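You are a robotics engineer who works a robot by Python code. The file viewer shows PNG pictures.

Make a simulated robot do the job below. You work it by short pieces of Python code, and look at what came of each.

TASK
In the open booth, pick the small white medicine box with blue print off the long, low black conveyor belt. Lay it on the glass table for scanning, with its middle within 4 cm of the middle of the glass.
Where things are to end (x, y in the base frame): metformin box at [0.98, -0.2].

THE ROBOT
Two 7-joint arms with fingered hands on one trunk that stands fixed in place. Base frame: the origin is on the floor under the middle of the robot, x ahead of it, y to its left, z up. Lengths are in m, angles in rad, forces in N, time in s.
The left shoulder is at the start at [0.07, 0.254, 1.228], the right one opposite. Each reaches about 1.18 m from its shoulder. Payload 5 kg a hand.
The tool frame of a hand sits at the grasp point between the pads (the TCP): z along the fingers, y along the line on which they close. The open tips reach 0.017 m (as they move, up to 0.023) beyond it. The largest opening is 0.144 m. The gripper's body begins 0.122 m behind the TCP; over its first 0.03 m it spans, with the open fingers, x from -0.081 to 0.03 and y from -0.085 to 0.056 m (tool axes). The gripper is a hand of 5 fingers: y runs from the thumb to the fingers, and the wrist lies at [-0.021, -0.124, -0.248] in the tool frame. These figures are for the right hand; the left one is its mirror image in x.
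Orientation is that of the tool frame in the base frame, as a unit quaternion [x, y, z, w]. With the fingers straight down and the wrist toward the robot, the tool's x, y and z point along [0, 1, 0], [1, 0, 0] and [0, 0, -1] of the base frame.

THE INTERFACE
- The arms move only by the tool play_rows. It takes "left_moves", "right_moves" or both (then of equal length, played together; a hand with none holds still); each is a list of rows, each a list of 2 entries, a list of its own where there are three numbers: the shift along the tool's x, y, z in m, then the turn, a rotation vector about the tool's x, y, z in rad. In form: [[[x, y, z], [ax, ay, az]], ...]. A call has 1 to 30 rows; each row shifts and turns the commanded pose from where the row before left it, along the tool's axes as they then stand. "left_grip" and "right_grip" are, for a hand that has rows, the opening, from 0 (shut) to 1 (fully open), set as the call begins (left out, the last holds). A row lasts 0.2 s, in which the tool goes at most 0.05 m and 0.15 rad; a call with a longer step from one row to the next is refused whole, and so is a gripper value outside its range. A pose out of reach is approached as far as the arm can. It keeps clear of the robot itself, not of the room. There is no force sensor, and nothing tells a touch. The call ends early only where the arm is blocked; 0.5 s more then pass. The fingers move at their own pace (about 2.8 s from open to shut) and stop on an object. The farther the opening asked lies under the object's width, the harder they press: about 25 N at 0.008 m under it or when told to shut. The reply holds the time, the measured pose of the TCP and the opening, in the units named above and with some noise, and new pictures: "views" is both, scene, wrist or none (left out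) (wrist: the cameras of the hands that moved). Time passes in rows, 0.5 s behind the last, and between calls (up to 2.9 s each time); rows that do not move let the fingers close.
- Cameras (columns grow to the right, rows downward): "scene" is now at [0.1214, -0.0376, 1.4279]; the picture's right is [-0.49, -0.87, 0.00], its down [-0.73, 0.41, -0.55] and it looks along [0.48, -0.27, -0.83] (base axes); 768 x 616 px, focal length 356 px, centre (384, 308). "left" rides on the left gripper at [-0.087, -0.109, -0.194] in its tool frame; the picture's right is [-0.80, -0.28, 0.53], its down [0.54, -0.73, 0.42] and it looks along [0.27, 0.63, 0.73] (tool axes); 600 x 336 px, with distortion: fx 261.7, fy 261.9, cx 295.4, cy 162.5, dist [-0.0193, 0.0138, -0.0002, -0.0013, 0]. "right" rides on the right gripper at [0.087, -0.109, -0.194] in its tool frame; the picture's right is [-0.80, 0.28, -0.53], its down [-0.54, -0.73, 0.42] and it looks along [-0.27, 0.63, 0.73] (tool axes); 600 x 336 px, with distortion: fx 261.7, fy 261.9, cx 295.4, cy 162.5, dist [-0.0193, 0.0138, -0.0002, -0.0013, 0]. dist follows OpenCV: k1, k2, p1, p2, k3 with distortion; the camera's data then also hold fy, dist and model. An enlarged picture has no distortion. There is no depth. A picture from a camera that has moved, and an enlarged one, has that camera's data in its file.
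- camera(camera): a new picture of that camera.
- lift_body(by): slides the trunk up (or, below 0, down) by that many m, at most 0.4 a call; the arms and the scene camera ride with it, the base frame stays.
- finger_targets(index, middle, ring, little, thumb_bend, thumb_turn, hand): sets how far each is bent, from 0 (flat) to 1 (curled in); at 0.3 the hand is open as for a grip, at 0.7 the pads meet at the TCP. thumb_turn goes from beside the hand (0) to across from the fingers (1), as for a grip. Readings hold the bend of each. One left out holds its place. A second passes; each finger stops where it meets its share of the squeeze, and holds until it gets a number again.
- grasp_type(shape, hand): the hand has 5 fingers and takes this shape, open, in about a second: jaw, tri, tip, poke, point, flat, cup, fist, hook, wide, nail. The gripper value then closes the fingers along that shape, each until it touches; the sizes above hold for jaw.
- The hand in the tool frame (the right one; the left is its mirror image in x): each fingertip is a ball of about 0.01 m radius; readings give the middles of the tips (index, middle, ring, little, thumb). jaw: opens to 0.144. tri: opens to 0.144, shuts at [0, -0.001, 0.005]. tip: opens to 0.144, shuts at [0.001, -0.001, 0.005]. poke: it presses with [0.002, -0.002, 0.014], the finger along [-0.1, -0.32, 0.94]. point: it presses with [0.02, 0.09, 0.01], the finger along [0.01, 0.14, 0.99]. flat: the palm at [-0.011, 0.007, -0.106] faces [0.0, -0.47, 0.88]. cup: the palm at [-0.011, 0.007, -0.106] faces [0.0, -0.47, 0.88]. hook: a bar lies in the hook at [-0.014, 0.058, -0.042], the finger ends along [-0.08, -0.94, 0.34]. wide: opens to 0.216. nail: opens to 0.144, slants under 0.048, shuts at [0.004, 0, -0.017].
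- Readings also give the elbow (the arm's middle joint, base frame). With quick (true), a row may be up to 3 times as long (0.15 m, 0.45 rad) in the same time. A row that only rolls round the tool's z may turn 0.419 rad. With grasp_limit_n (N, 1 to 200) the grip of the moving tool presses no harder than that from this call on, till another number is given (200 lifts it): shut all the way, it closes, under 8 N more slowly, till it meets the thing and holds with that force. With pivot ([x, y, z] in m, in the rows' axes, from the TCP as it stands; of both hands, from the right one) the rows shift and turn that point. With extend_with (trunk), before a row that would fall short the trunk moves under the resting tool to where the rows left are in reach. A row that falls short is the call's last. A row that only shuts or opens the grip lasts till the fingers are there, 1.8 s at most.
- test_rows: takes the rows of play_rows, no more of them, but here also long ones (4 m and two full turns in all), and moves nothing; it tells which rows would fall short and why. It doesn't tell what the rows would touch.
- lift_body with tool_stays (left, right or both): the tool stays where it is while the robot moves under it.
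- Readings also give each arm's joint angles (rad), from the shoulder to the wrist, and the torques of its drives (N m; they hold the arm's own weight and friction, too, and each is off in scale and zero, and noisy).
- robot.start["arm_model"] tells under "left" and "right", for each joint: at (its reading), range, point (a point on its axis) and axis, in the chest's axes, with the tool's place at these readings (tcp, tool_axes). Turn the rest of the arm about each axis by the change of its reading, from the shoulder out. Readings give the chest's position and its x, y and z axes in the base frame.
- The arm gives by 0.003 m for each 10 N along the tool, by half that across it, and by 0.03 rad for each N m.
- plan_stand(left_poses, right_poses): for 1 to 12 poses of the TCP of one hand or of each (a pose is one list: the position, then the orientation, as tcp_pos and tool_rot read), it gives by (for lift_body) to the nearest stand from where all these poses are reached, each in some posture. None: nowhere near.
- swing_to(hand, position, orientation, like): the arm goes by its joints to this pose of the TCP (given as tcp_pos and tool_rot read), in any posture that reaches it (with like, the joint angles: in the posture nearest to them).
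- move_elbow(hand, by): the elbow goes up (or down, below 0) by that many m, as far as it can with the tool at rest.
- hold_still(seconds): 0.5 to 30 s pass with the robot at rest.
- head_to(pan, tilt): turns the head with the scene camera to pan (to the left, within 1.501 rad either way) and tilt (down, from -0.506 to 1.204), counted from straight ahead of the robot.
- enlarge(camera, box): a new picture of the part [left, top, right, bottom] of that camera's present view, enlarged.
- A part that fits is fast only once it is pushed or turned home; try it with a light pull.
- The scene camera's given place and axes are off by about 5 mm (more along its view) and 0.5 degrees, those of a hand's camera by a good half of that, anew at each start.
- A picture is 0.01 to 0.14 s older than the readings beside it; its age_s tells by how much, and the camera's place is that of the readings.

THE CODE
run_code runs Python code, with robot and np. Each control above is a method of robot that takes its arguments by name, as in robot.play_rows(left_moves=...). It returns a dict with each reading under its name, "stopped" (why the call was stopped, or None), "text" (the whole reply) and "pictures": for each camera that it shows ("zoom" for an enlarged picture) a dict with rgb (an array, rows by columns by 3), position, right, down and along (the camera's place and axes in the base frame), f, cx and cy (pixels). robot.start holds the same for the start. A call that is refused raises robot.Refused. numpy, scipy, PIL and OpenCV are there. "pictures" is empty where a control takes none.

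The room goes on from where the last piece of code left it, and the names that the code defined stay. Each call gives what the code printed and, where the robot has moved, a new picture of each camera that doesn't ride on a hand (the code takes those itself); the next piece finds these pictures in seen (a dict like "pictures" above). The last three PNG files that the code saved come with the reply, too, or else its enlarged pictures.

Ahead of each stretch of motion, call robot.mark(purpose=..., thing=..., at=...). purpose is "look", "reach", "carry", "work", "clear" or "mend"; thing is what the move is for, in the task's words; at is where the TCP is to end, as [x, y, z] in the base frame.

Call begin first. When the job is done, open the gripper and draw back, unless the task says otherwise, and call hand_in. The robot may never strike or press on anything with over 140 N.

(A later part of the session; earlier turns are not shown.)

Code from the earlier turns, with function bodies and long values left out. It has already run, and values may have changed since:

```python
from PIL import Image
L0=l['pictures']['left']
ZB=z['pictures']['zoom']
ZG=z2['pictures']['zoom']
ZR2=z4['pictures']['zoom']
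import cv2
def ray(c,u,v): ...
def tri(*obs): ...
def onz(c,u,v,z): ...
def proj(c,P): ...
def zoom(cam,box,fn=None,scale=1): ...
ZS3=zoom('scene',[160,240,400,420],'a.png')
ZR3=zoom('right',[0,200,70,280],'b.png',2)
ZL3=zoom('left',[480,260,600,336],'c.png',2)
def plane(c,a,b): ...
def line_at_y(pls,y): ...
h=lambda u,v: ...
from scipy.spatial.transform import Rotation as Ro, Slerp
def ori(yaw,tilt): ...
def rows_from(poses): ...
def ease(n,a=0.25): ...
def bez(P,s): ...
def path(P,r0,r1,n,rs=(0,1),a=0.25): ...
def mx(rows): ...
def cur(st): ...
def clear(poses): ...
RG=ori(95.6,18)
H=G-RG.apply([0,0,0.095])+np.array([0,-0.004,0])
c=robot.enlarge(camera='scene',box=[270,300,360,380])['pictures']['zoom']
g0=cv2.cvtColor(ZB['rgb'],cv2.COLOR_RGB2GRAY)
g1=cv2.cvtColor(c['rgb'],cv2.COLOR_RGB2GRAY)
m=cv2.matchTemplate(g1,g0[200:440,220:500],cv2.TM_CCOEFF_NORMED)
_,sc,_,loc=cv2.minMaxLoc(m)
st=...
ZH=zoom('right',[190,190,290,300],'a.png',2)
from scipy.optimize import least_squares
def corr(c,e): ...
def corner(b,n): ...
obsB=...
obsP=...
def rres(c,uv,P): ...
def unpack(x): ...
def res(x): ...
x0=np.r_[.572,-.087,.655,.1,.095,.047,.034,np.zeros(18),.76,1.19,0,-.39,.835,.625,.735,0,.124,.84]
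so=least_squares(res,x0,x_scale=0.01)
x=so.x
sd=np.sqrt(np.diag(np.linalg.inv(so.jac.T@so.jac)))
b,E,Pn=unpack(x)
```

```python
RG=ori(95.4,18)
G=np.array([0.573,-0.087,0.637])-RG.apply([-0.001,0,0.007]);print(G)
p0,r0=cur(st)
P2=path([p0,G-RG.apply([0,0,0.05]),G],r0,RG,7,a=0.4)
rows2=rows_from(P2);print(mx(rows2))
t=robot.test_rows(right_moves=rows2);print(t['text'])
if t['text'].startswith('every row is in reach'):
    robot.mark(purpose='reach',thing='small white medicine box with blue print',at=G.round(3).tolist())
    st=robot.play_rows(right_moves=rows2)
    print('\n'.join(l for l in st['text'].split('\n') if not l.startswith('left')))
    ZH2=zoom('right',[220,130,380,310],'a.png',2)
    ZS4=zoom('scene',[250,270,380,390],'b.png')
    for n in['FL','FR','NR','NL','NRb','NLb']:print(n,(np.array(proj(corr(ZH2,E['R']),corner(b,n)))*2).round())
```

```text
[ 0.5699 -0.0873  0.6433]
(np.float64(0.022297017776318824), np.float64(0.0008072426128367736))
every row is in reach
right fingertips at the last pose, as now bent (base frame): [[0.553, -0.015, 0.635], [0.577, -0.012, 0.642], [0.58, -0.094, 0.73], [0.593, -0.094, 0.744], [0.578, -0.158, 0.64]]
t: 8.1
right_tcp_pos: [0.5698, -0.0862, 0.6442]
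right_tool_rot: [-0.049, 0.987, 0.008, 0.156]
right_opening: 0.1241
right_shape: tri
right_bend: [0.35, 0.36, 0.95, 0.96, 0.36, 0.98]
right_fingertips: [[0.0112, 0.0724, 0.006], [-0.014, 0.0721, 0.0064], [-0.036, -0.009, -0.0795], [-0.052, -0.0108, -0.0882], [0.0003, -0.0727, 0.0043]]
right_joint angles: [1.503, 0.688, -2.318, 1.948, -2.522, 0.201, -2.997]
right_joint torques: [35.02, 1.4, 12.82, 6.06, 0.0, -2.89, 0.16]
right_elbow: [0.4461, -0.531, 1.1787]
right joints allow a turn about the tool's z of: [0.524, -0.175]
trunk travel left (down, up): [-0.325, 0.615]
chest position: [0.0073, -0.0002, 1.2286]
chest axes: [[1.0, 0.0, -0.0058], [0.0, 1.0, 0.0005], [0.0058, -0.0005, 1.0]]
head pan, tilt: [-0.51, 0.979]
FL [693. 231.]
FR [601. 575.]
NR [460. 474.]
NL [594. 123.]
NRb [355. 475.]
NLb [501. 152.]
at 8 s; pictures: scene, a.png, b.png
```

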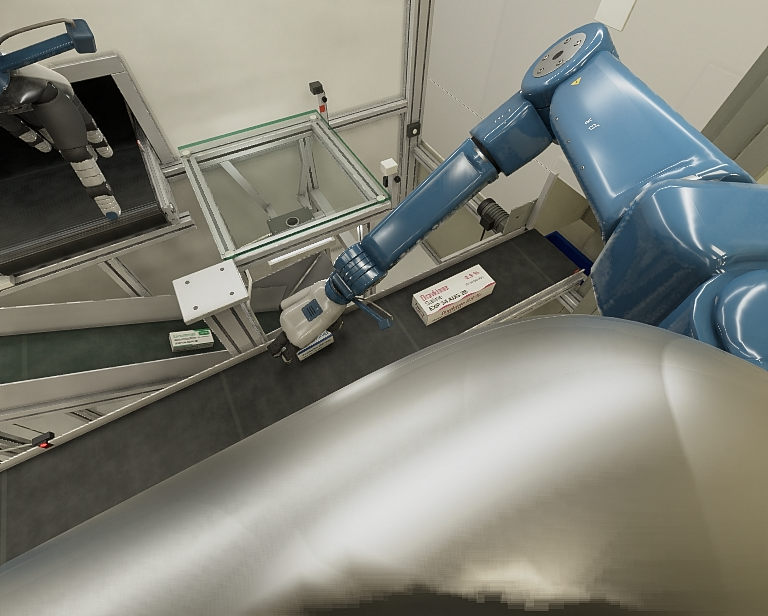

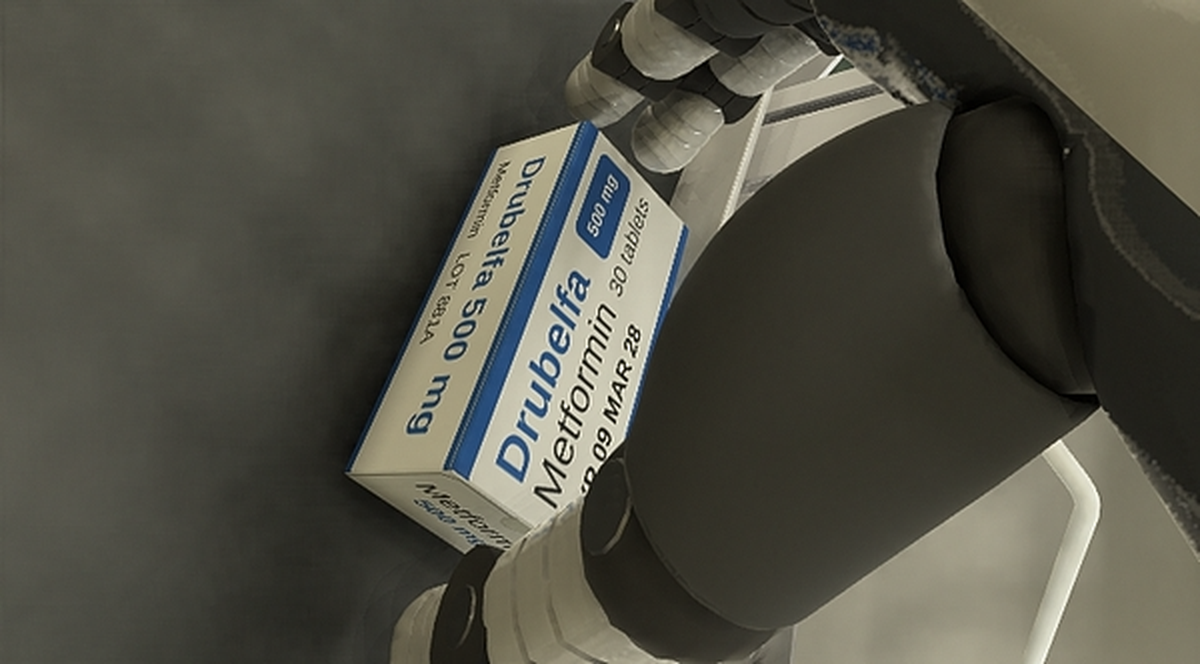

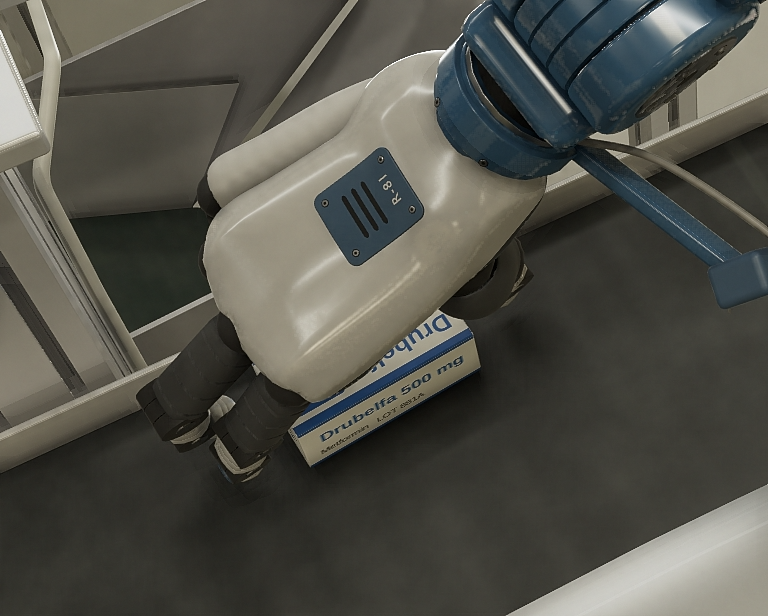

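```python
obsB.append(('R',ZH2,dict(FL=h(688,228),NR=h(447,470),NL=h(586,121),NRb=h(346,472),NLb=h(497,148)),1.5))
so=least_squares(res,x,x_scale=0.01);x=so.x;sd=np.sqrt(np.diag(np.linalg.inv(so.jac.T@so.jac)))
print('box',x[:7],sd[:7]);print('pads',x[25:30],sd[25:30]);print(so.cost)
b,E,Pn=unpack(x)
def show(st):print('\n'.join(l for l in st['text'].split('\n') if not l.startswith(('left','chest a','head','trunk'))))
if b[2]>0.647:
    st=robot.play_rows(right_moves=[[[0,0,0],[0,0,0]]],right_grip=0.0,grasp_limit_n=10)
    show(st)
    ZH3=zoom('right',[220,130,380,310],'a.png',2)
```

```text
box [ 0.5745 -0.0842  0.6475  0.0946  0.0957  0.0478  0.0342] [0.0009 0.0012 0.0029 0.0044 0.0007 0.0005 0.0007]
pads [ 0.7655  1.2022  0.0031 -0.3882  0.8164] [0.0024 0.006  0.0019 0.0018 0.0041]
13.50883498152278
t: 10.0
right_tcp_pos: [0.5697, -0.0863, 0.644]
right_tool_rot: [-0.049, 0.986, 0.008, 0.156]
right_opening: 0.0927
right_shape: tri
right_bend: [0.45, 0.45, 0.95, 0.96, 0.44, 0.99]
right_fingertips: [[0.0133, 0.0554, 0.0063], [-0.0116, 0.0554, 0.0061], [-0.036, -0.009, -0.0795], [-0.052, -0.0108, -0.0882], [0.0005, -0.0587, 0.0037]]
right_joint angles: [1.501, 0.689, -2.316, 1.948, -2.524, 0.201, -2.997]
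right_joint torques: [35.56, 2.28, 12.37, 5.41, -0.04, -3.08, 0.18]
right_elbow: [0.4449, -0.5322, 1.177]
right joints allow a turn about the tool's z of: [0.524, -0.175]
chest position: [0.0074, -0.0002, 1.2286]
at 10 s; pictures: scene, a.png
```

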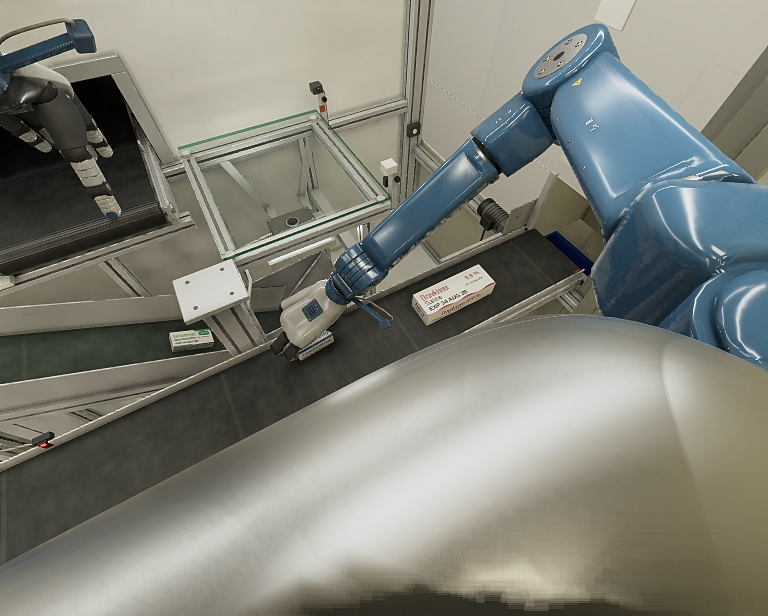

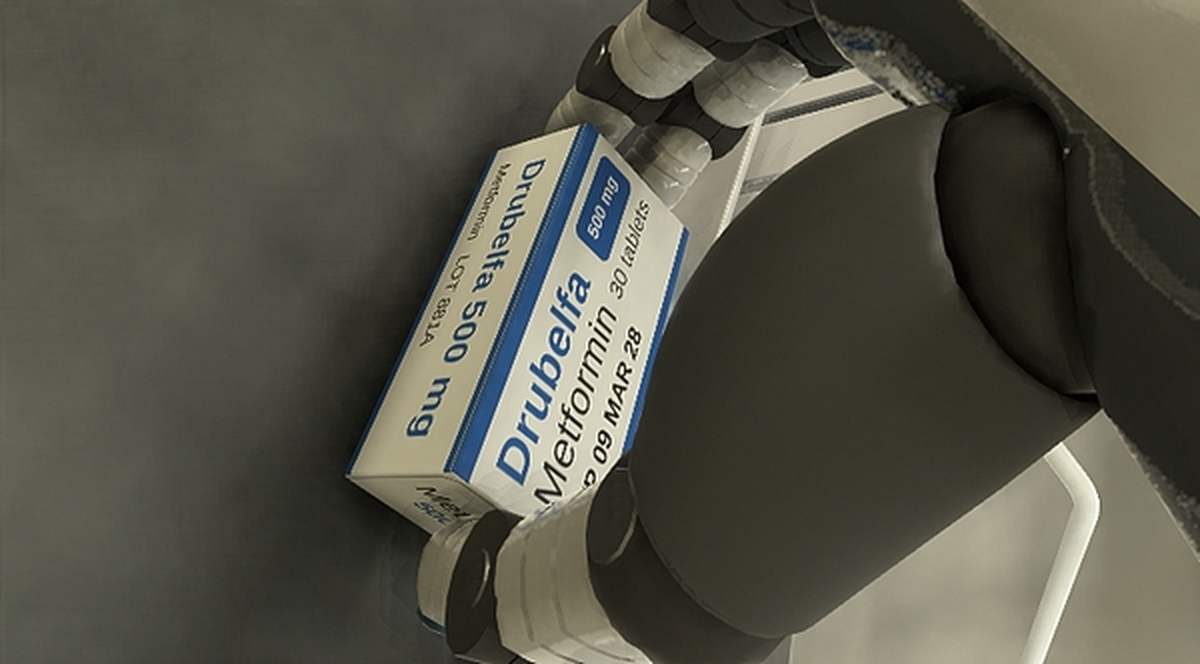

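```python
pg,rg=cur(st)
BC=rg.inv().apply(np.array([0.574,-0.0868,0.615+0.017])-pg);print('box centre in tool',BC)
HP=np.array([[x_,y_,z_] for x_ in np.linspace(-.082,.034,5) for y_,z_ in[(.075,.016),(.085,-.04),(.08,-.08),(.056,-.122),(.03,-.18),(-.075,.016),(-.094,-.1),(-.12,-.18),(-.17,-.25),(0,.016)] if not(x_<-.03 and z_>-.05)]+[[.12,-.109,-.194],[.1,-.08,-.17]]+[rg.inv().apply(corner(b,n)-pg) for n in['FLb','FRb','NLb','NRb']])
OBS={'plate':([.622,-.003,.79],[.745,.13,.83]),'glass':([.735,-.41,.6],[1.23,.02,.83]),'sens':([.73,-.42,.8],[.775,-.375,.94]),'left':([.6,0.0,1.04],[.86,.2,1.35])}
for yaw in(60,50,40):
    RP=ori(yaw,18)
    HV=np.array([0.981,-0.197,0.822+0.017+0.04])-RP.apply(BC)
    P3=path([pg,pg+[-0.03,-0.005,0.22],[0.55,-0.15,1.0],[0.93,-0.197,1.0],HV],rg,RP,22,rs=(0.12,0.95))
    rows3=rows_from(P3);print(yaw,HV,mx(rows3),clear(P3))
    t=robot.test_rows(right_moves=rows3+rows_from(path([HV,HV-[0,0,0.05]],RP,RP,3)));print(t['text'])
print(np.array([q for q,_ in P3]))
```

```text
box centre in tool [-0.0003 -0.0009  0.0127]
60 [ 0.9778 -0.1941  0.891 ] (np.float64(0.037745370363538304), np.float64(0.041637506356377293)) {'plate': np.float64(0.013), 'glass': np.float64(0.03), 'sens': np.float64(0.126), 'left': np.float64(0.067)}
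right hand would fall short: row 10, 11, 12, 14, 16, 20 (row 10: joint 3, 7 at its end (1 is at the shoulder); short by 0.02 m and 0.017 rad; another posture of the arm reaches the last pose; with extend_with the robot looks for a place from which the rows are in reach)
right fingertips at the last pose, as now bent (base frame): [[0.996, -0.141, 0.831], [1.017, -0.153, 0.839], [0.981, -0.208, 0.927], [0.991, -0.215, 0.941], [0.949, -0.246, 0.837]]
50 [ 0.9784 -0.1936  0.891 ] (np.float64(0.037768108489706624), np.float64(0.05330247335449751)) {'plate': np.float64(0.013), 'glass': np.float64(0.03), 'sens': np.float64(0.124), 'left': np.float64(0.065)}
right hand would fall short: row 12, 14, 16, 17, 21 (row 12: joint 3, 7 at its end (1 is at the shoulder); short by 0.012 m and 0.017 rad; another posture of the arm reaches the last pose; with extend_with the robot looks for a place from which the rows are in reach)
right fingertips at the last pose, as now bent (base frame): [[1.005, -0.144, 0.831], [1.024, -0.159, 0.839], [0.979, -0.207, 0.927], [0.988, -0.216, 0.941], [0.941, -0.239, 0.837]]
40 [ 0.979  -0.1932  0.891 ] (np.float64(0.0377952568204274), np.float64(0.06496744175162061)) {'plate': np.float64(0.013), 'glass': np.float64(0.03), 'sens': np.float64(0.124), 'left': np.float64(0.063)}
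right hand would fall short: row 21 (row 21: joint 7 at its end (1 is at the shoulder); short by 0.004 m and 0.0 rad; another posture of the arm reaches the last pose; with extend_with the robot looks for a place from which the rows are in reach)
right fingertips at the last pose, as now bent (base frame): [[1.014, -0.149, 0.832], [1.029, -0.168, 0.839], [0.977, -0.207, 0.927], [0.984, -0.217, 0.941], [0.934, -0.232, 0.837]]
[[ 0.5697 -0.0863  0.644 ]
 [ 0.569  -0.0864  0.6493]
 [ 0.567  -0.087   0.6649]
 [ 0.5642 -0.0882  0.6895]
 [ 0.5616 -0.0907  0.7211]
 [ 0.5609 -0.0948  0.7571]
 [ 0.5637 -0.1004  0.7944]
 [ 0.5717 -0.1077  0.8305]
 [ 0.5863 -0.1163  0.8643]
 [ 0.6078 -0.1258  0.8937]
 [ 0.6354 -0.1356  0.9176]
 [ 0.6673 -0.1449  0.9355]
 [ 0.7018 -0.1536  0.9482]
 [ 0.7379 -0.1616  0.9562]
 [ 0.7747 -0.1688  0.9602]
 [ 0.812  -0.1753  0.9606]
 [ 0.8492 -0.181   0.9573]
 [ 0.886  -0.1859  0.9501]
 [ 0.9202 -0.1898  0.9388]
 [ 0.9483 -0.1923  0.9242]
 [ 0.9672 -0.1933  0.9084]
 [ 0.9766 -0.1933  0.8958]
 [ 0.979  -0.1932  0.891 ]]
at 10 s; pictures: scene
```

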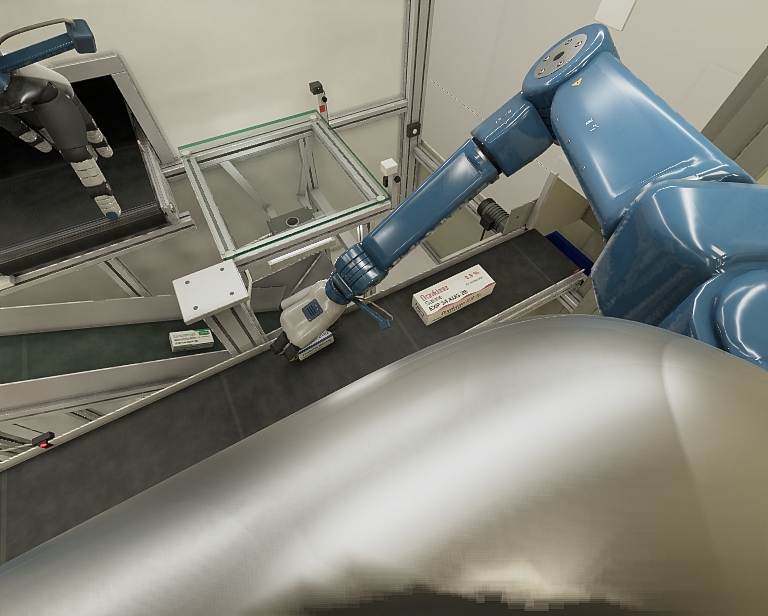

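```python
plans={}
for yaw in(25,15,5):
    RP=ori(yaw,18)
    HV=np.array([0.981,-0.197,0.822+0.017+0.04])-RP.apply(BC)
    P3=path([pg,pg+[-0.045,-0.03,0.22],[0.53,-0.2,1.0],[0.93,-0.197,1.0],HV],rg,RP,22,rs=(0.06,0.9))
    rows3=rows_from(P3);plans[yaw]=(RP,HV,rows3);print(yaw,HV,mx(rows3),clear(P3))
    t=robot.test_rows(right_moves=rows3+rows_from(path([HV,HV-[0,0,0.05]],RP,RP,3))+rows_from(path([HV-[0,0,0.05],HV+[-0.08,-0.02,0.1]],RP,RP,4)));print(t['text'])
```

```text
25 [ 0.9801 -0.1928  0.891 ] (np.float64(0.03857158992171625), np.float64(0.08148317071981648)) {'plate': np.float64(0.016), 'glass': np.float64(0.03), 'sens': np.float64(0.116), 'left': np.float64(0.081)}
every row is in reach
right fingertips at the last pose, as now bent (base frame): [[0.945, -0.18, 0.981], [0.955, -0.201, 0.989], [0.895, -0.226, 1.077], [0.899, -0.237, 1.091], [0.847, -0.239, 0.987]]
15 [ 0.9808 -0.1927  0.891 ] (np.float64(0.03860678169705268), np.float64(0.09300927180583855)) {'plate': np.float64(0.016), 'glass': np.float64(0.03), 'sens': np.float64(0.121), 'left': np.float64(0.053)}
every row is in reach
right fingertips at the last pose, as now bent (base frame): [[0.951, -0.188, 0.981], [0.957, -0.211, 0.989], [0.893, -0.224, 1.077], [0.895, -0.236, 1.091], [0.844, -0.228, 0.987]]
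5 [ 0.9816 -0.1927  0.891 ] (np.float64(0.03864261057733802), np.float64(0.10453537313036054)) {'plate': np.float64(0.016), 'glass': np.float64(0.03), 'sens': np.float64(0.127), 'left': np.float64(0.029)}
every row is in reach
right fingertips at the last pose, as now bent (base frame): [[0.955, -0.197, 0.982], [0.957, -0.221, 0.989], [0.892, -0.223, 1.077], [0.892, -0.236, 1.091], [0.842, -0.219, 0.987]]
at 10 s; pictures: scene
```

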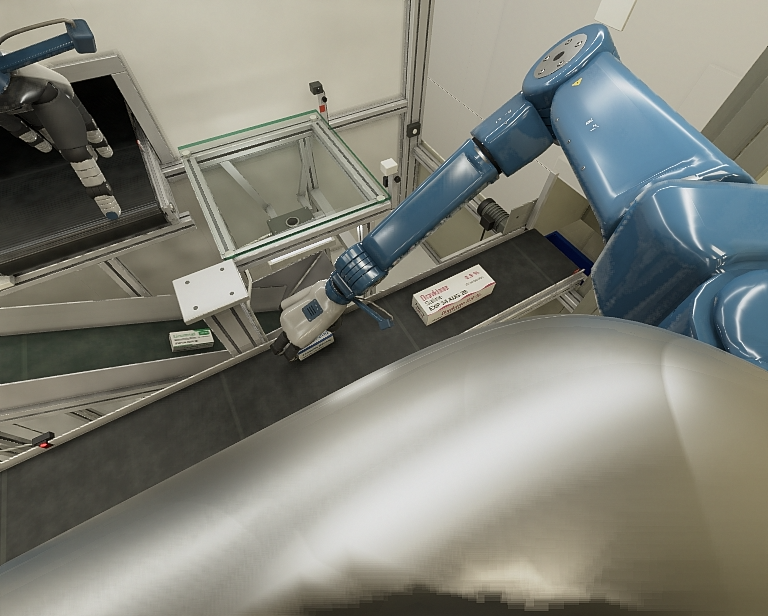

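```python
RP,HV,rows3=plans[25]
robot.mark(purpose='carry',thing='small white medicine box with blue print',at=[0.98,-0.193,0.851])
st=robot.play_rows(right_moves=rows3);show(st);print(st['stopped'])
R2=robot.camera(camera='right')['pictures']['right']
Image.fromarray(R2['rgb']).resize((1200,672),Image.LANCZOS).save('a.png')
ZH4=zoom('right',[220,130,380,310],'b.png',2)
ZG2=zoom('scene',[150,80,420,310],'c.png')
```

```text
t: 14.9
right_tcp_pos: [0.9807, -0.1921, 0.8899]
right_tool_rot: [0.531, 0.833, -0.085, 0.131]
right_opening: 0.0712
right_shape: tri
right_bend: [0.51, 0.51, 1.0, 1.0, 0.51, 1.0]
right_fingertips: [[0.0123, 0.0455, 0.0052], [-0.0122, 0.0451, 0.0056], [-0.0362, -0.0071, -0.0933], [-0.0517, -0.0072, -0.1006], [0.0007, -0.0428, 0.0041]]
right_joint angles: [1.735, 0.447, -2.084, 1.234, -1.913, 0.719, -2.602]
right_joint torques: [51.99, 0.93, 13.67, -10.81, -0.93, -2.23, 0.23]
right_elbow: [0.5015, -0.4286, 1.2793]
right joints allow a turn about the tool's z of: [1.92, -0.175]
chest position: [0.0095, 0.0001, 1.2261]
None
at 16 s; pictures: scene, a.png, b.png, c.png
```

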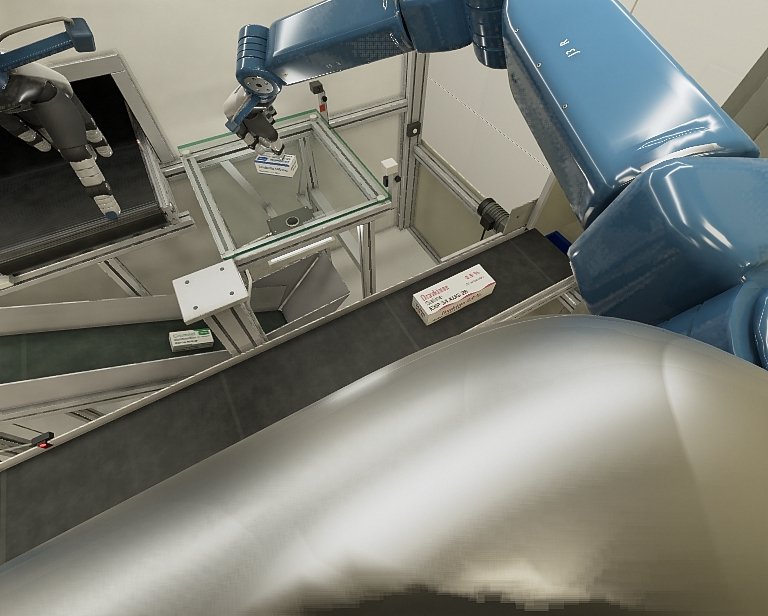

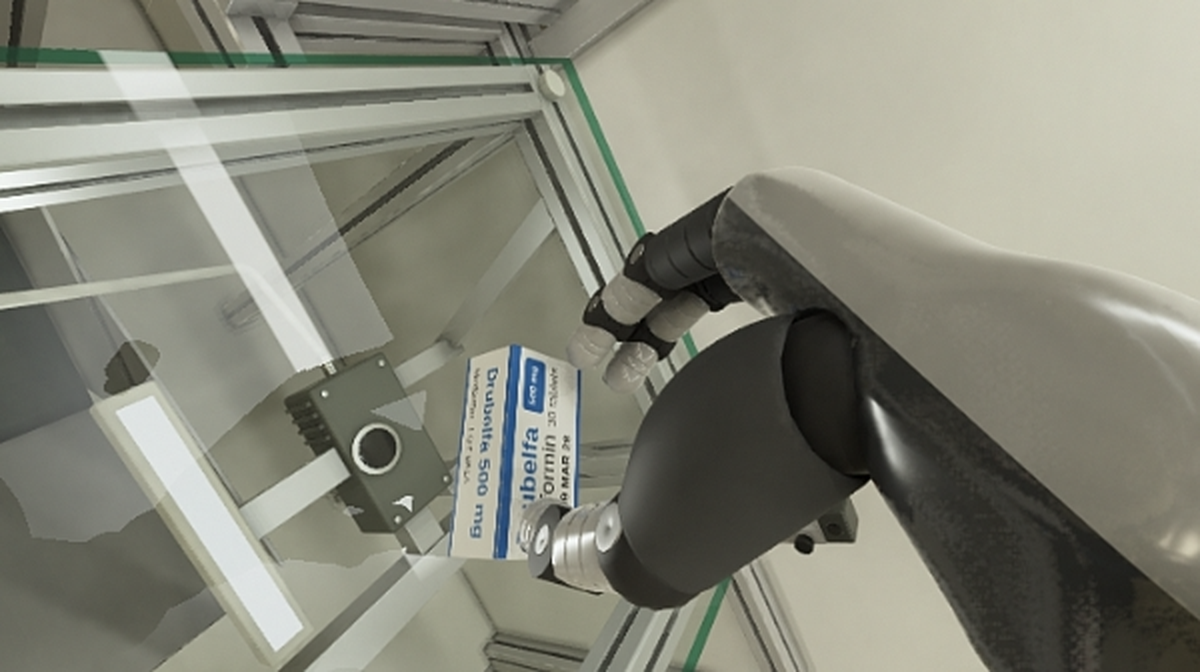

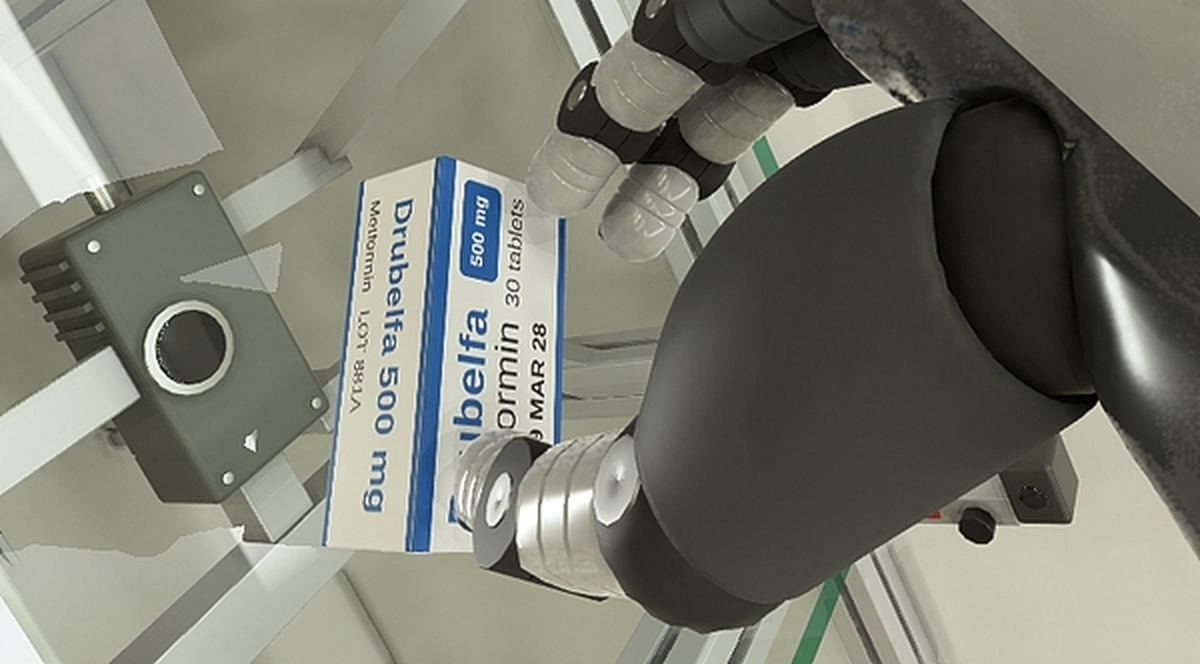

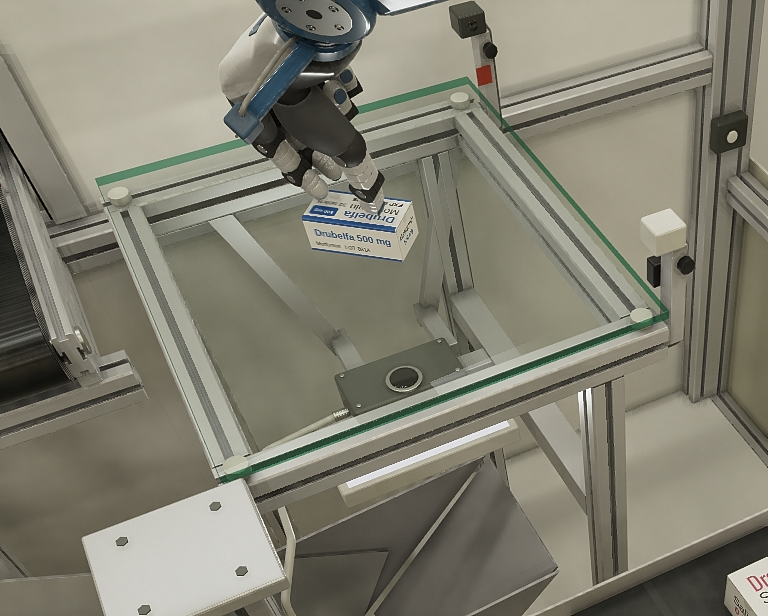

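```python
ZS5=zoom('scene',[240,135,320,195],'a.png')
ZH5=zoom('right',[210,160,310,290],'b.png',2)
ZH6=zoom('right',[230,10,330,80],'c.png',2)
```

```text
at 17 s; pictures: a.png, b.png, c.png
```

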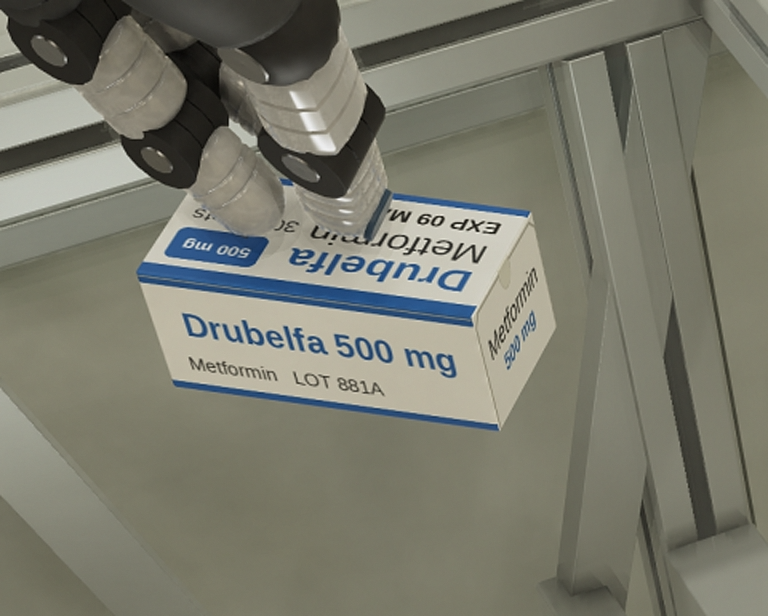

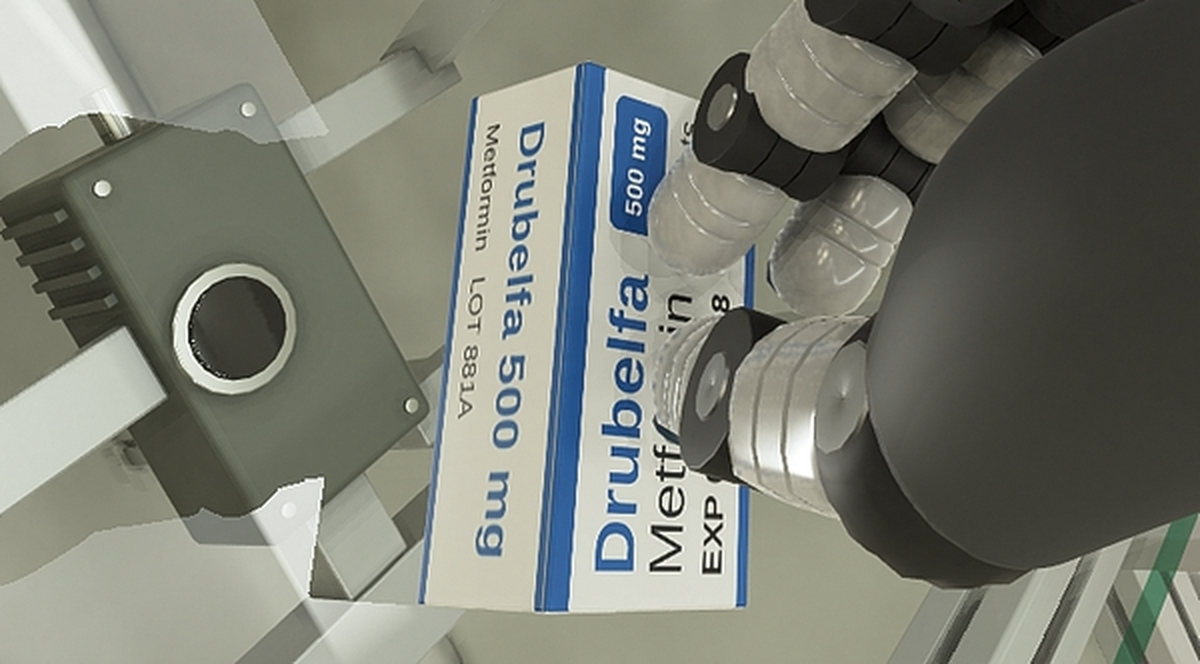

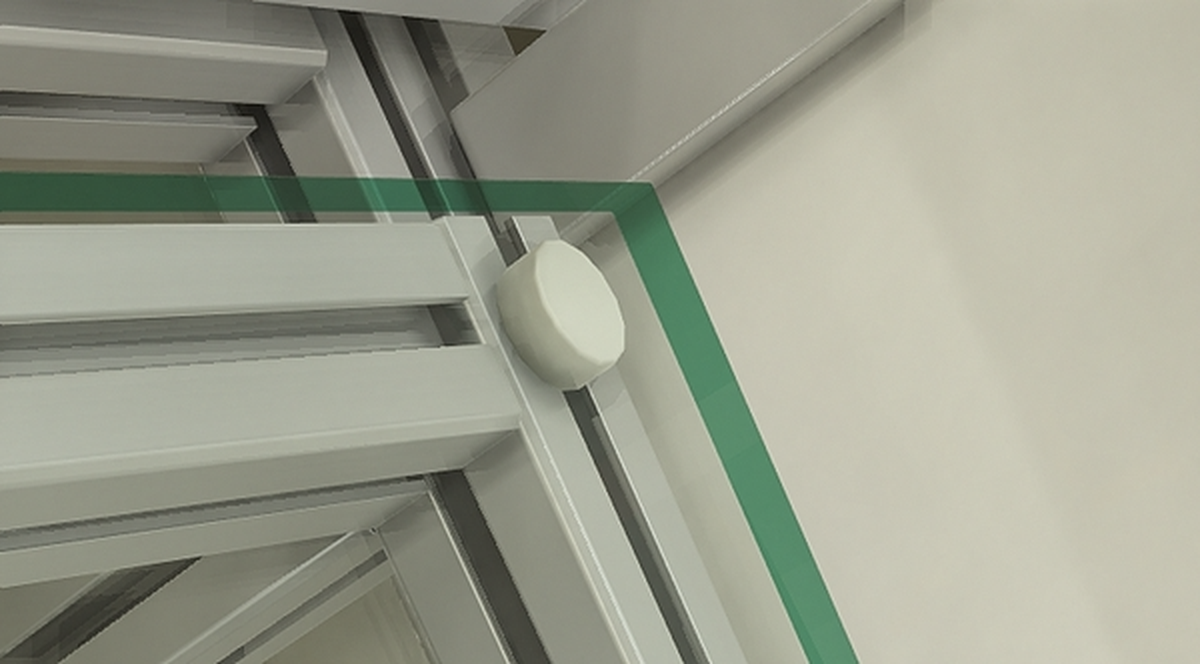

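```python
obsC=[('S',ZS5,dict(NL=(136,273),NR=(473,318),FR=(531,211),NLb=(174,387),NRb=(500,430),FRb=(556,327)),3),
      ('R',ZH5,dict(NL=h(587,62),NR=h(543,611),FR=h(746,606),NLb=h(473,98),NRb=h(419,603)),1.5)]
obsP['padFL'].append(('R',ZH6,h(579,304)))
obsG={'NL':[('S',ZG,(214,470))],'NR':[('S',ZG,(666,310))],'FR':[('S',ZG,(467,79))],'FL':[('S',ZG,(96,181)),('R',ZH6,h(654,183)),('L',L0,(325,68.5))]}
def corner6(q,b,n):
    sx=1 if n[0]=='F' else -1; sy=1 if n[1]=='L' else -1
    return q[:3]+Ro.from_euler('xyz',q[3:6]).apply([sx*b[5]/2,sy*b[4]/2,-b[6]/2 if n.endswith('b') else b[6]/2])
def res2(y):
    r=list(res(y[:35]));b,E,_=unpack(y[:35]);q=y[35:41];g=y[41:46]
    for k,c,d,sg in obsC:
        for n,uv in d.items(): r+=list(rres(corr(c,E[k]),uv,corner6(q,b,n))/sg)
    for n,ol in obsG.items():
        P=np.array([g[0] if n[0]=='N' else g[1],g[2] if n[1]=='L' else g[3],g[4]])
        for k,c,uv in ol:r+=list(rres(corr(c,E[k]),uv,P)/(3 if c['f']>700 else 1.5))
    return np.array(r)
so2=least_squares(res2,np.r_[x,.98,-.2,.84,0,0,-0.9,.75,1.22,.015,-.4,.825],x_scale=0.01);y=so2.x
sd=np.sqrt(np.diag(np.linalg.inv(so2.jac.T@so2.jac)))
print('box centre',y[35:38],sd[35:38],'rpy',np.degrees(y[38:41]));print('glass',y[41:46],sd[41:46],'mid',y[41:43].mean(),y[43:45].mean());print('pads',y[25:30],so2.cost)
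print('box bottom',y[37]-y[6]/2,'top',y[37]+y[6]/2)
print('to glass middle',np.hypot(y[35]-y[41:43].mean(),y[36]-y[43:45].mean()),'to goal',np.hypot(y[35]-.98,y[36]+.2))
pc,rc=cur(st);print(pc+rc.apply(np.array(st['right_fingertips'])))
ZS6=zoom('scene',[240,135,320,195],'a.png')
```

```text
box centre [ 0.9829 -0.1973  0.8473] [0.0013 0.0008 0.0024] rpy [ -0.273    0.2551 -40.9559]
glass [ 0.7511  1.2201  0.0152 -0.4106  0.8304] [0.0065 0.009  0.0025 0.0042 0.0058] mid 0.9856107172722659 -0.19767638385374575
pads [ 0.764   1.2005  0.0009 -0.3888  0.8191] 19.03852350845478
box bottom 0.8301179101084499 top 0.8645598129132526
to glass middle 0.0026913446649223806 to goal 0.003965336645594368
[[ 1.0177 -0.1638  0.881 ]
 [ 1.0272 -0.1852  0.8882]
 [ 0.9769 -0.2001  0.9898]
 [ 0.9821 -0.2115  1.0016]
 [ 0.9421 -0.2107  0.8859]]
at 17 s; pictures: a.png
```

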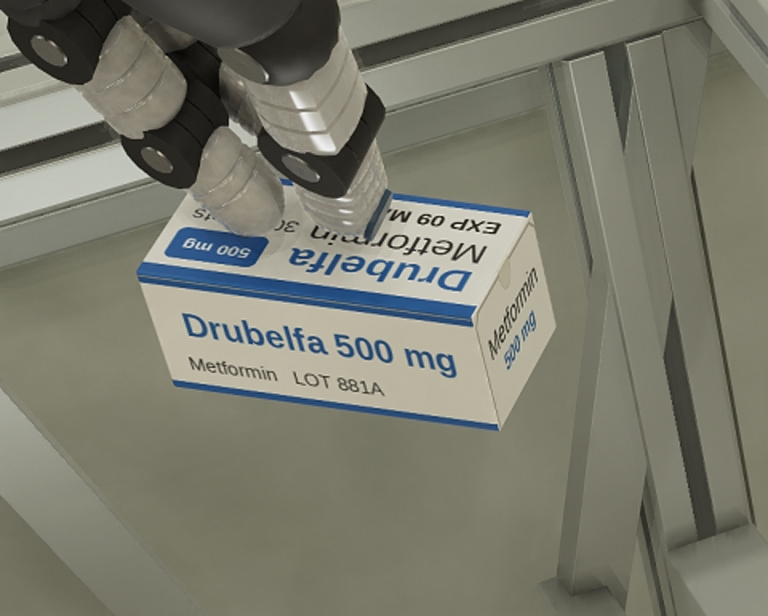

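```python
pc,rc=cur(st);END=pc+np.array([-0.12,-0.04,0.14])
P4=path([pc,pc+[0,0,0.11],END],rc,rc,10,a=0.35);rows4=rows_from(P4);print(mx(rows4),clear(P4[3:]))
t=robot.test_rows(right_moves=rows4);print(t['text'])
if t['text'].startswith('every row is in reach'):
    robot.mark(purpose='clear',thing='small white medicine box with blue print',at=END.round(3).tolist())
    st=robot.play_rows(right_moves=rows4,right_grip=1.0);show(st)
    ZS7=zoom('scene',[240,135,320,195],'a.png')
    for n in['NL','NR','FR','FL','NLb','NRb','FRb']:print(n,np.array(proj(corr(ZS7,y[7:13]),corner6(y[35:41],y[:7],n))).round())
    ZS8=zoom('scene',[140,70,540,390],'b.png')
```

```text
(np.float64(0.027533709416153743), np.float64(0.0)) {'plate': np.float64(0.261), 'glass': np.float64(0.076), 'sens': np.float64(0.123), 'left': np.float64(0.082)}
every row is in reach
right fingertips at the last pose, as now bent (base frame): [[0.863, -0.219, 1.021], [0.878, -0.24, 1.029], [0.855, -0.246, 1.116], [0.858, -0.258, 1.131], [0.847, -0.241, 1.026]]
t: 19.5
right_tcp_pos: [0.8617, -0.2327, 1.03]
right_tool_rot: [0.531, 0.833, -0.084, 0.133]
right_opening: 0.1345
right_shape: tri
right_bend: [0.31, 0.3, 0.95, 0.96, 0.35, 0.98]
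right_fingertips: [[0.0128, 0.0793, 0.0059], [-0.012, 0.0812, 0.0051], [-0.0353, -0.0103, -0.0772], [-0.0519, -0.0115, -0.0883], [-0.0002, -0.0832, 0.0023]]
right_joint angles: [2.011, 0.703, -2.086, 1.698, -1.922, 0.908, -2.508]
right_joint torques: [42.69, -3.12, 16.98, -9.82, -1.04, -1.63, 0.13]
right_elbow: [0.4181, -0.5335, 1.3737]
right joints allow a turn about the tool's z of: [5.76, -0.175]
chest position: [0.0071, -0.0007, 1.2281]
NL [137. 281.]
NR [473. 325.]
FR [533. 220.]
FL [206. 178.]
NLb [175. 392.]
NRb [501. 436.]
FRb [558. 331.]
at 20 s; pictures: scene, a.png, b.png
```

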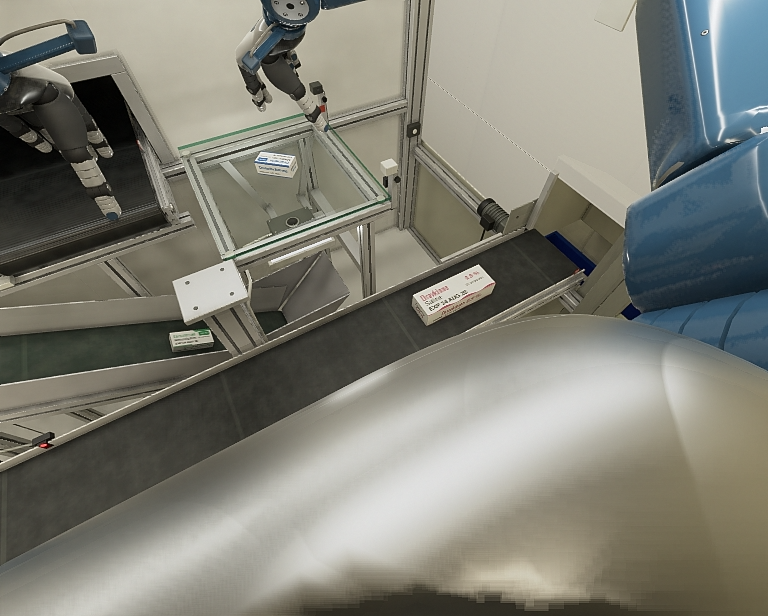

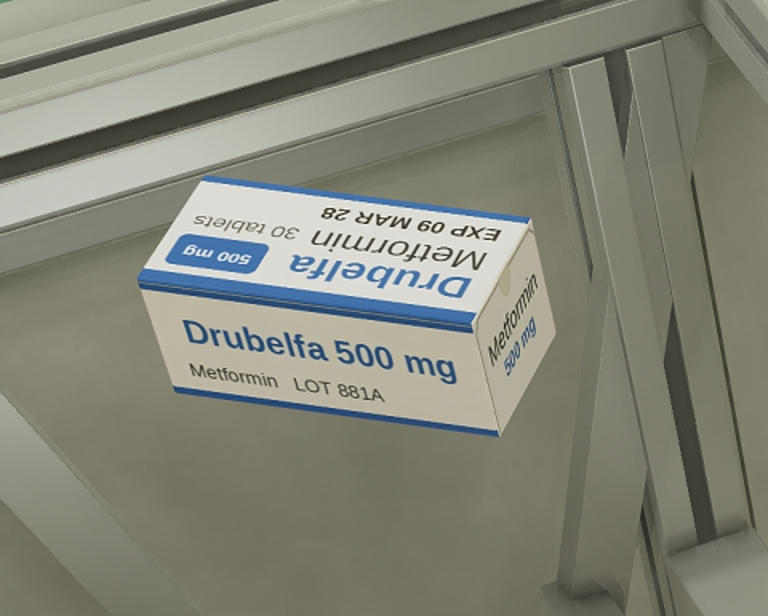

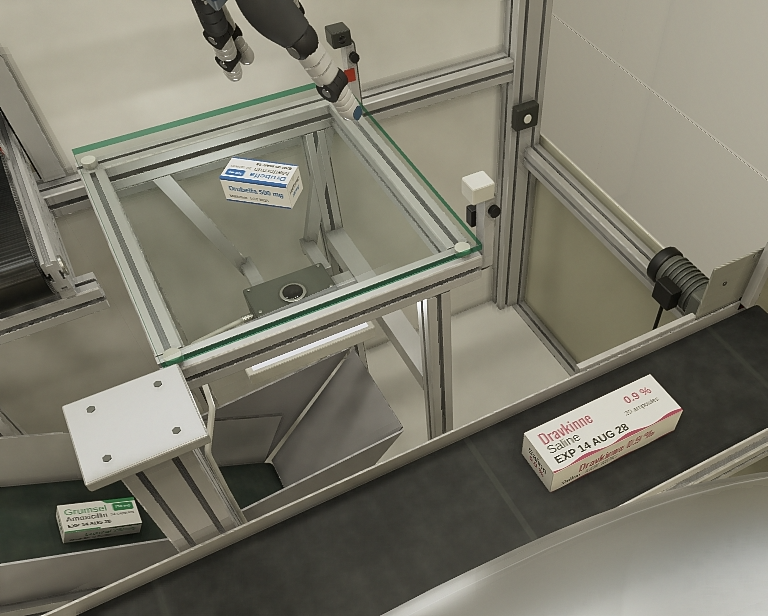

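Request:
hand_in()

```text
Handed in.
```

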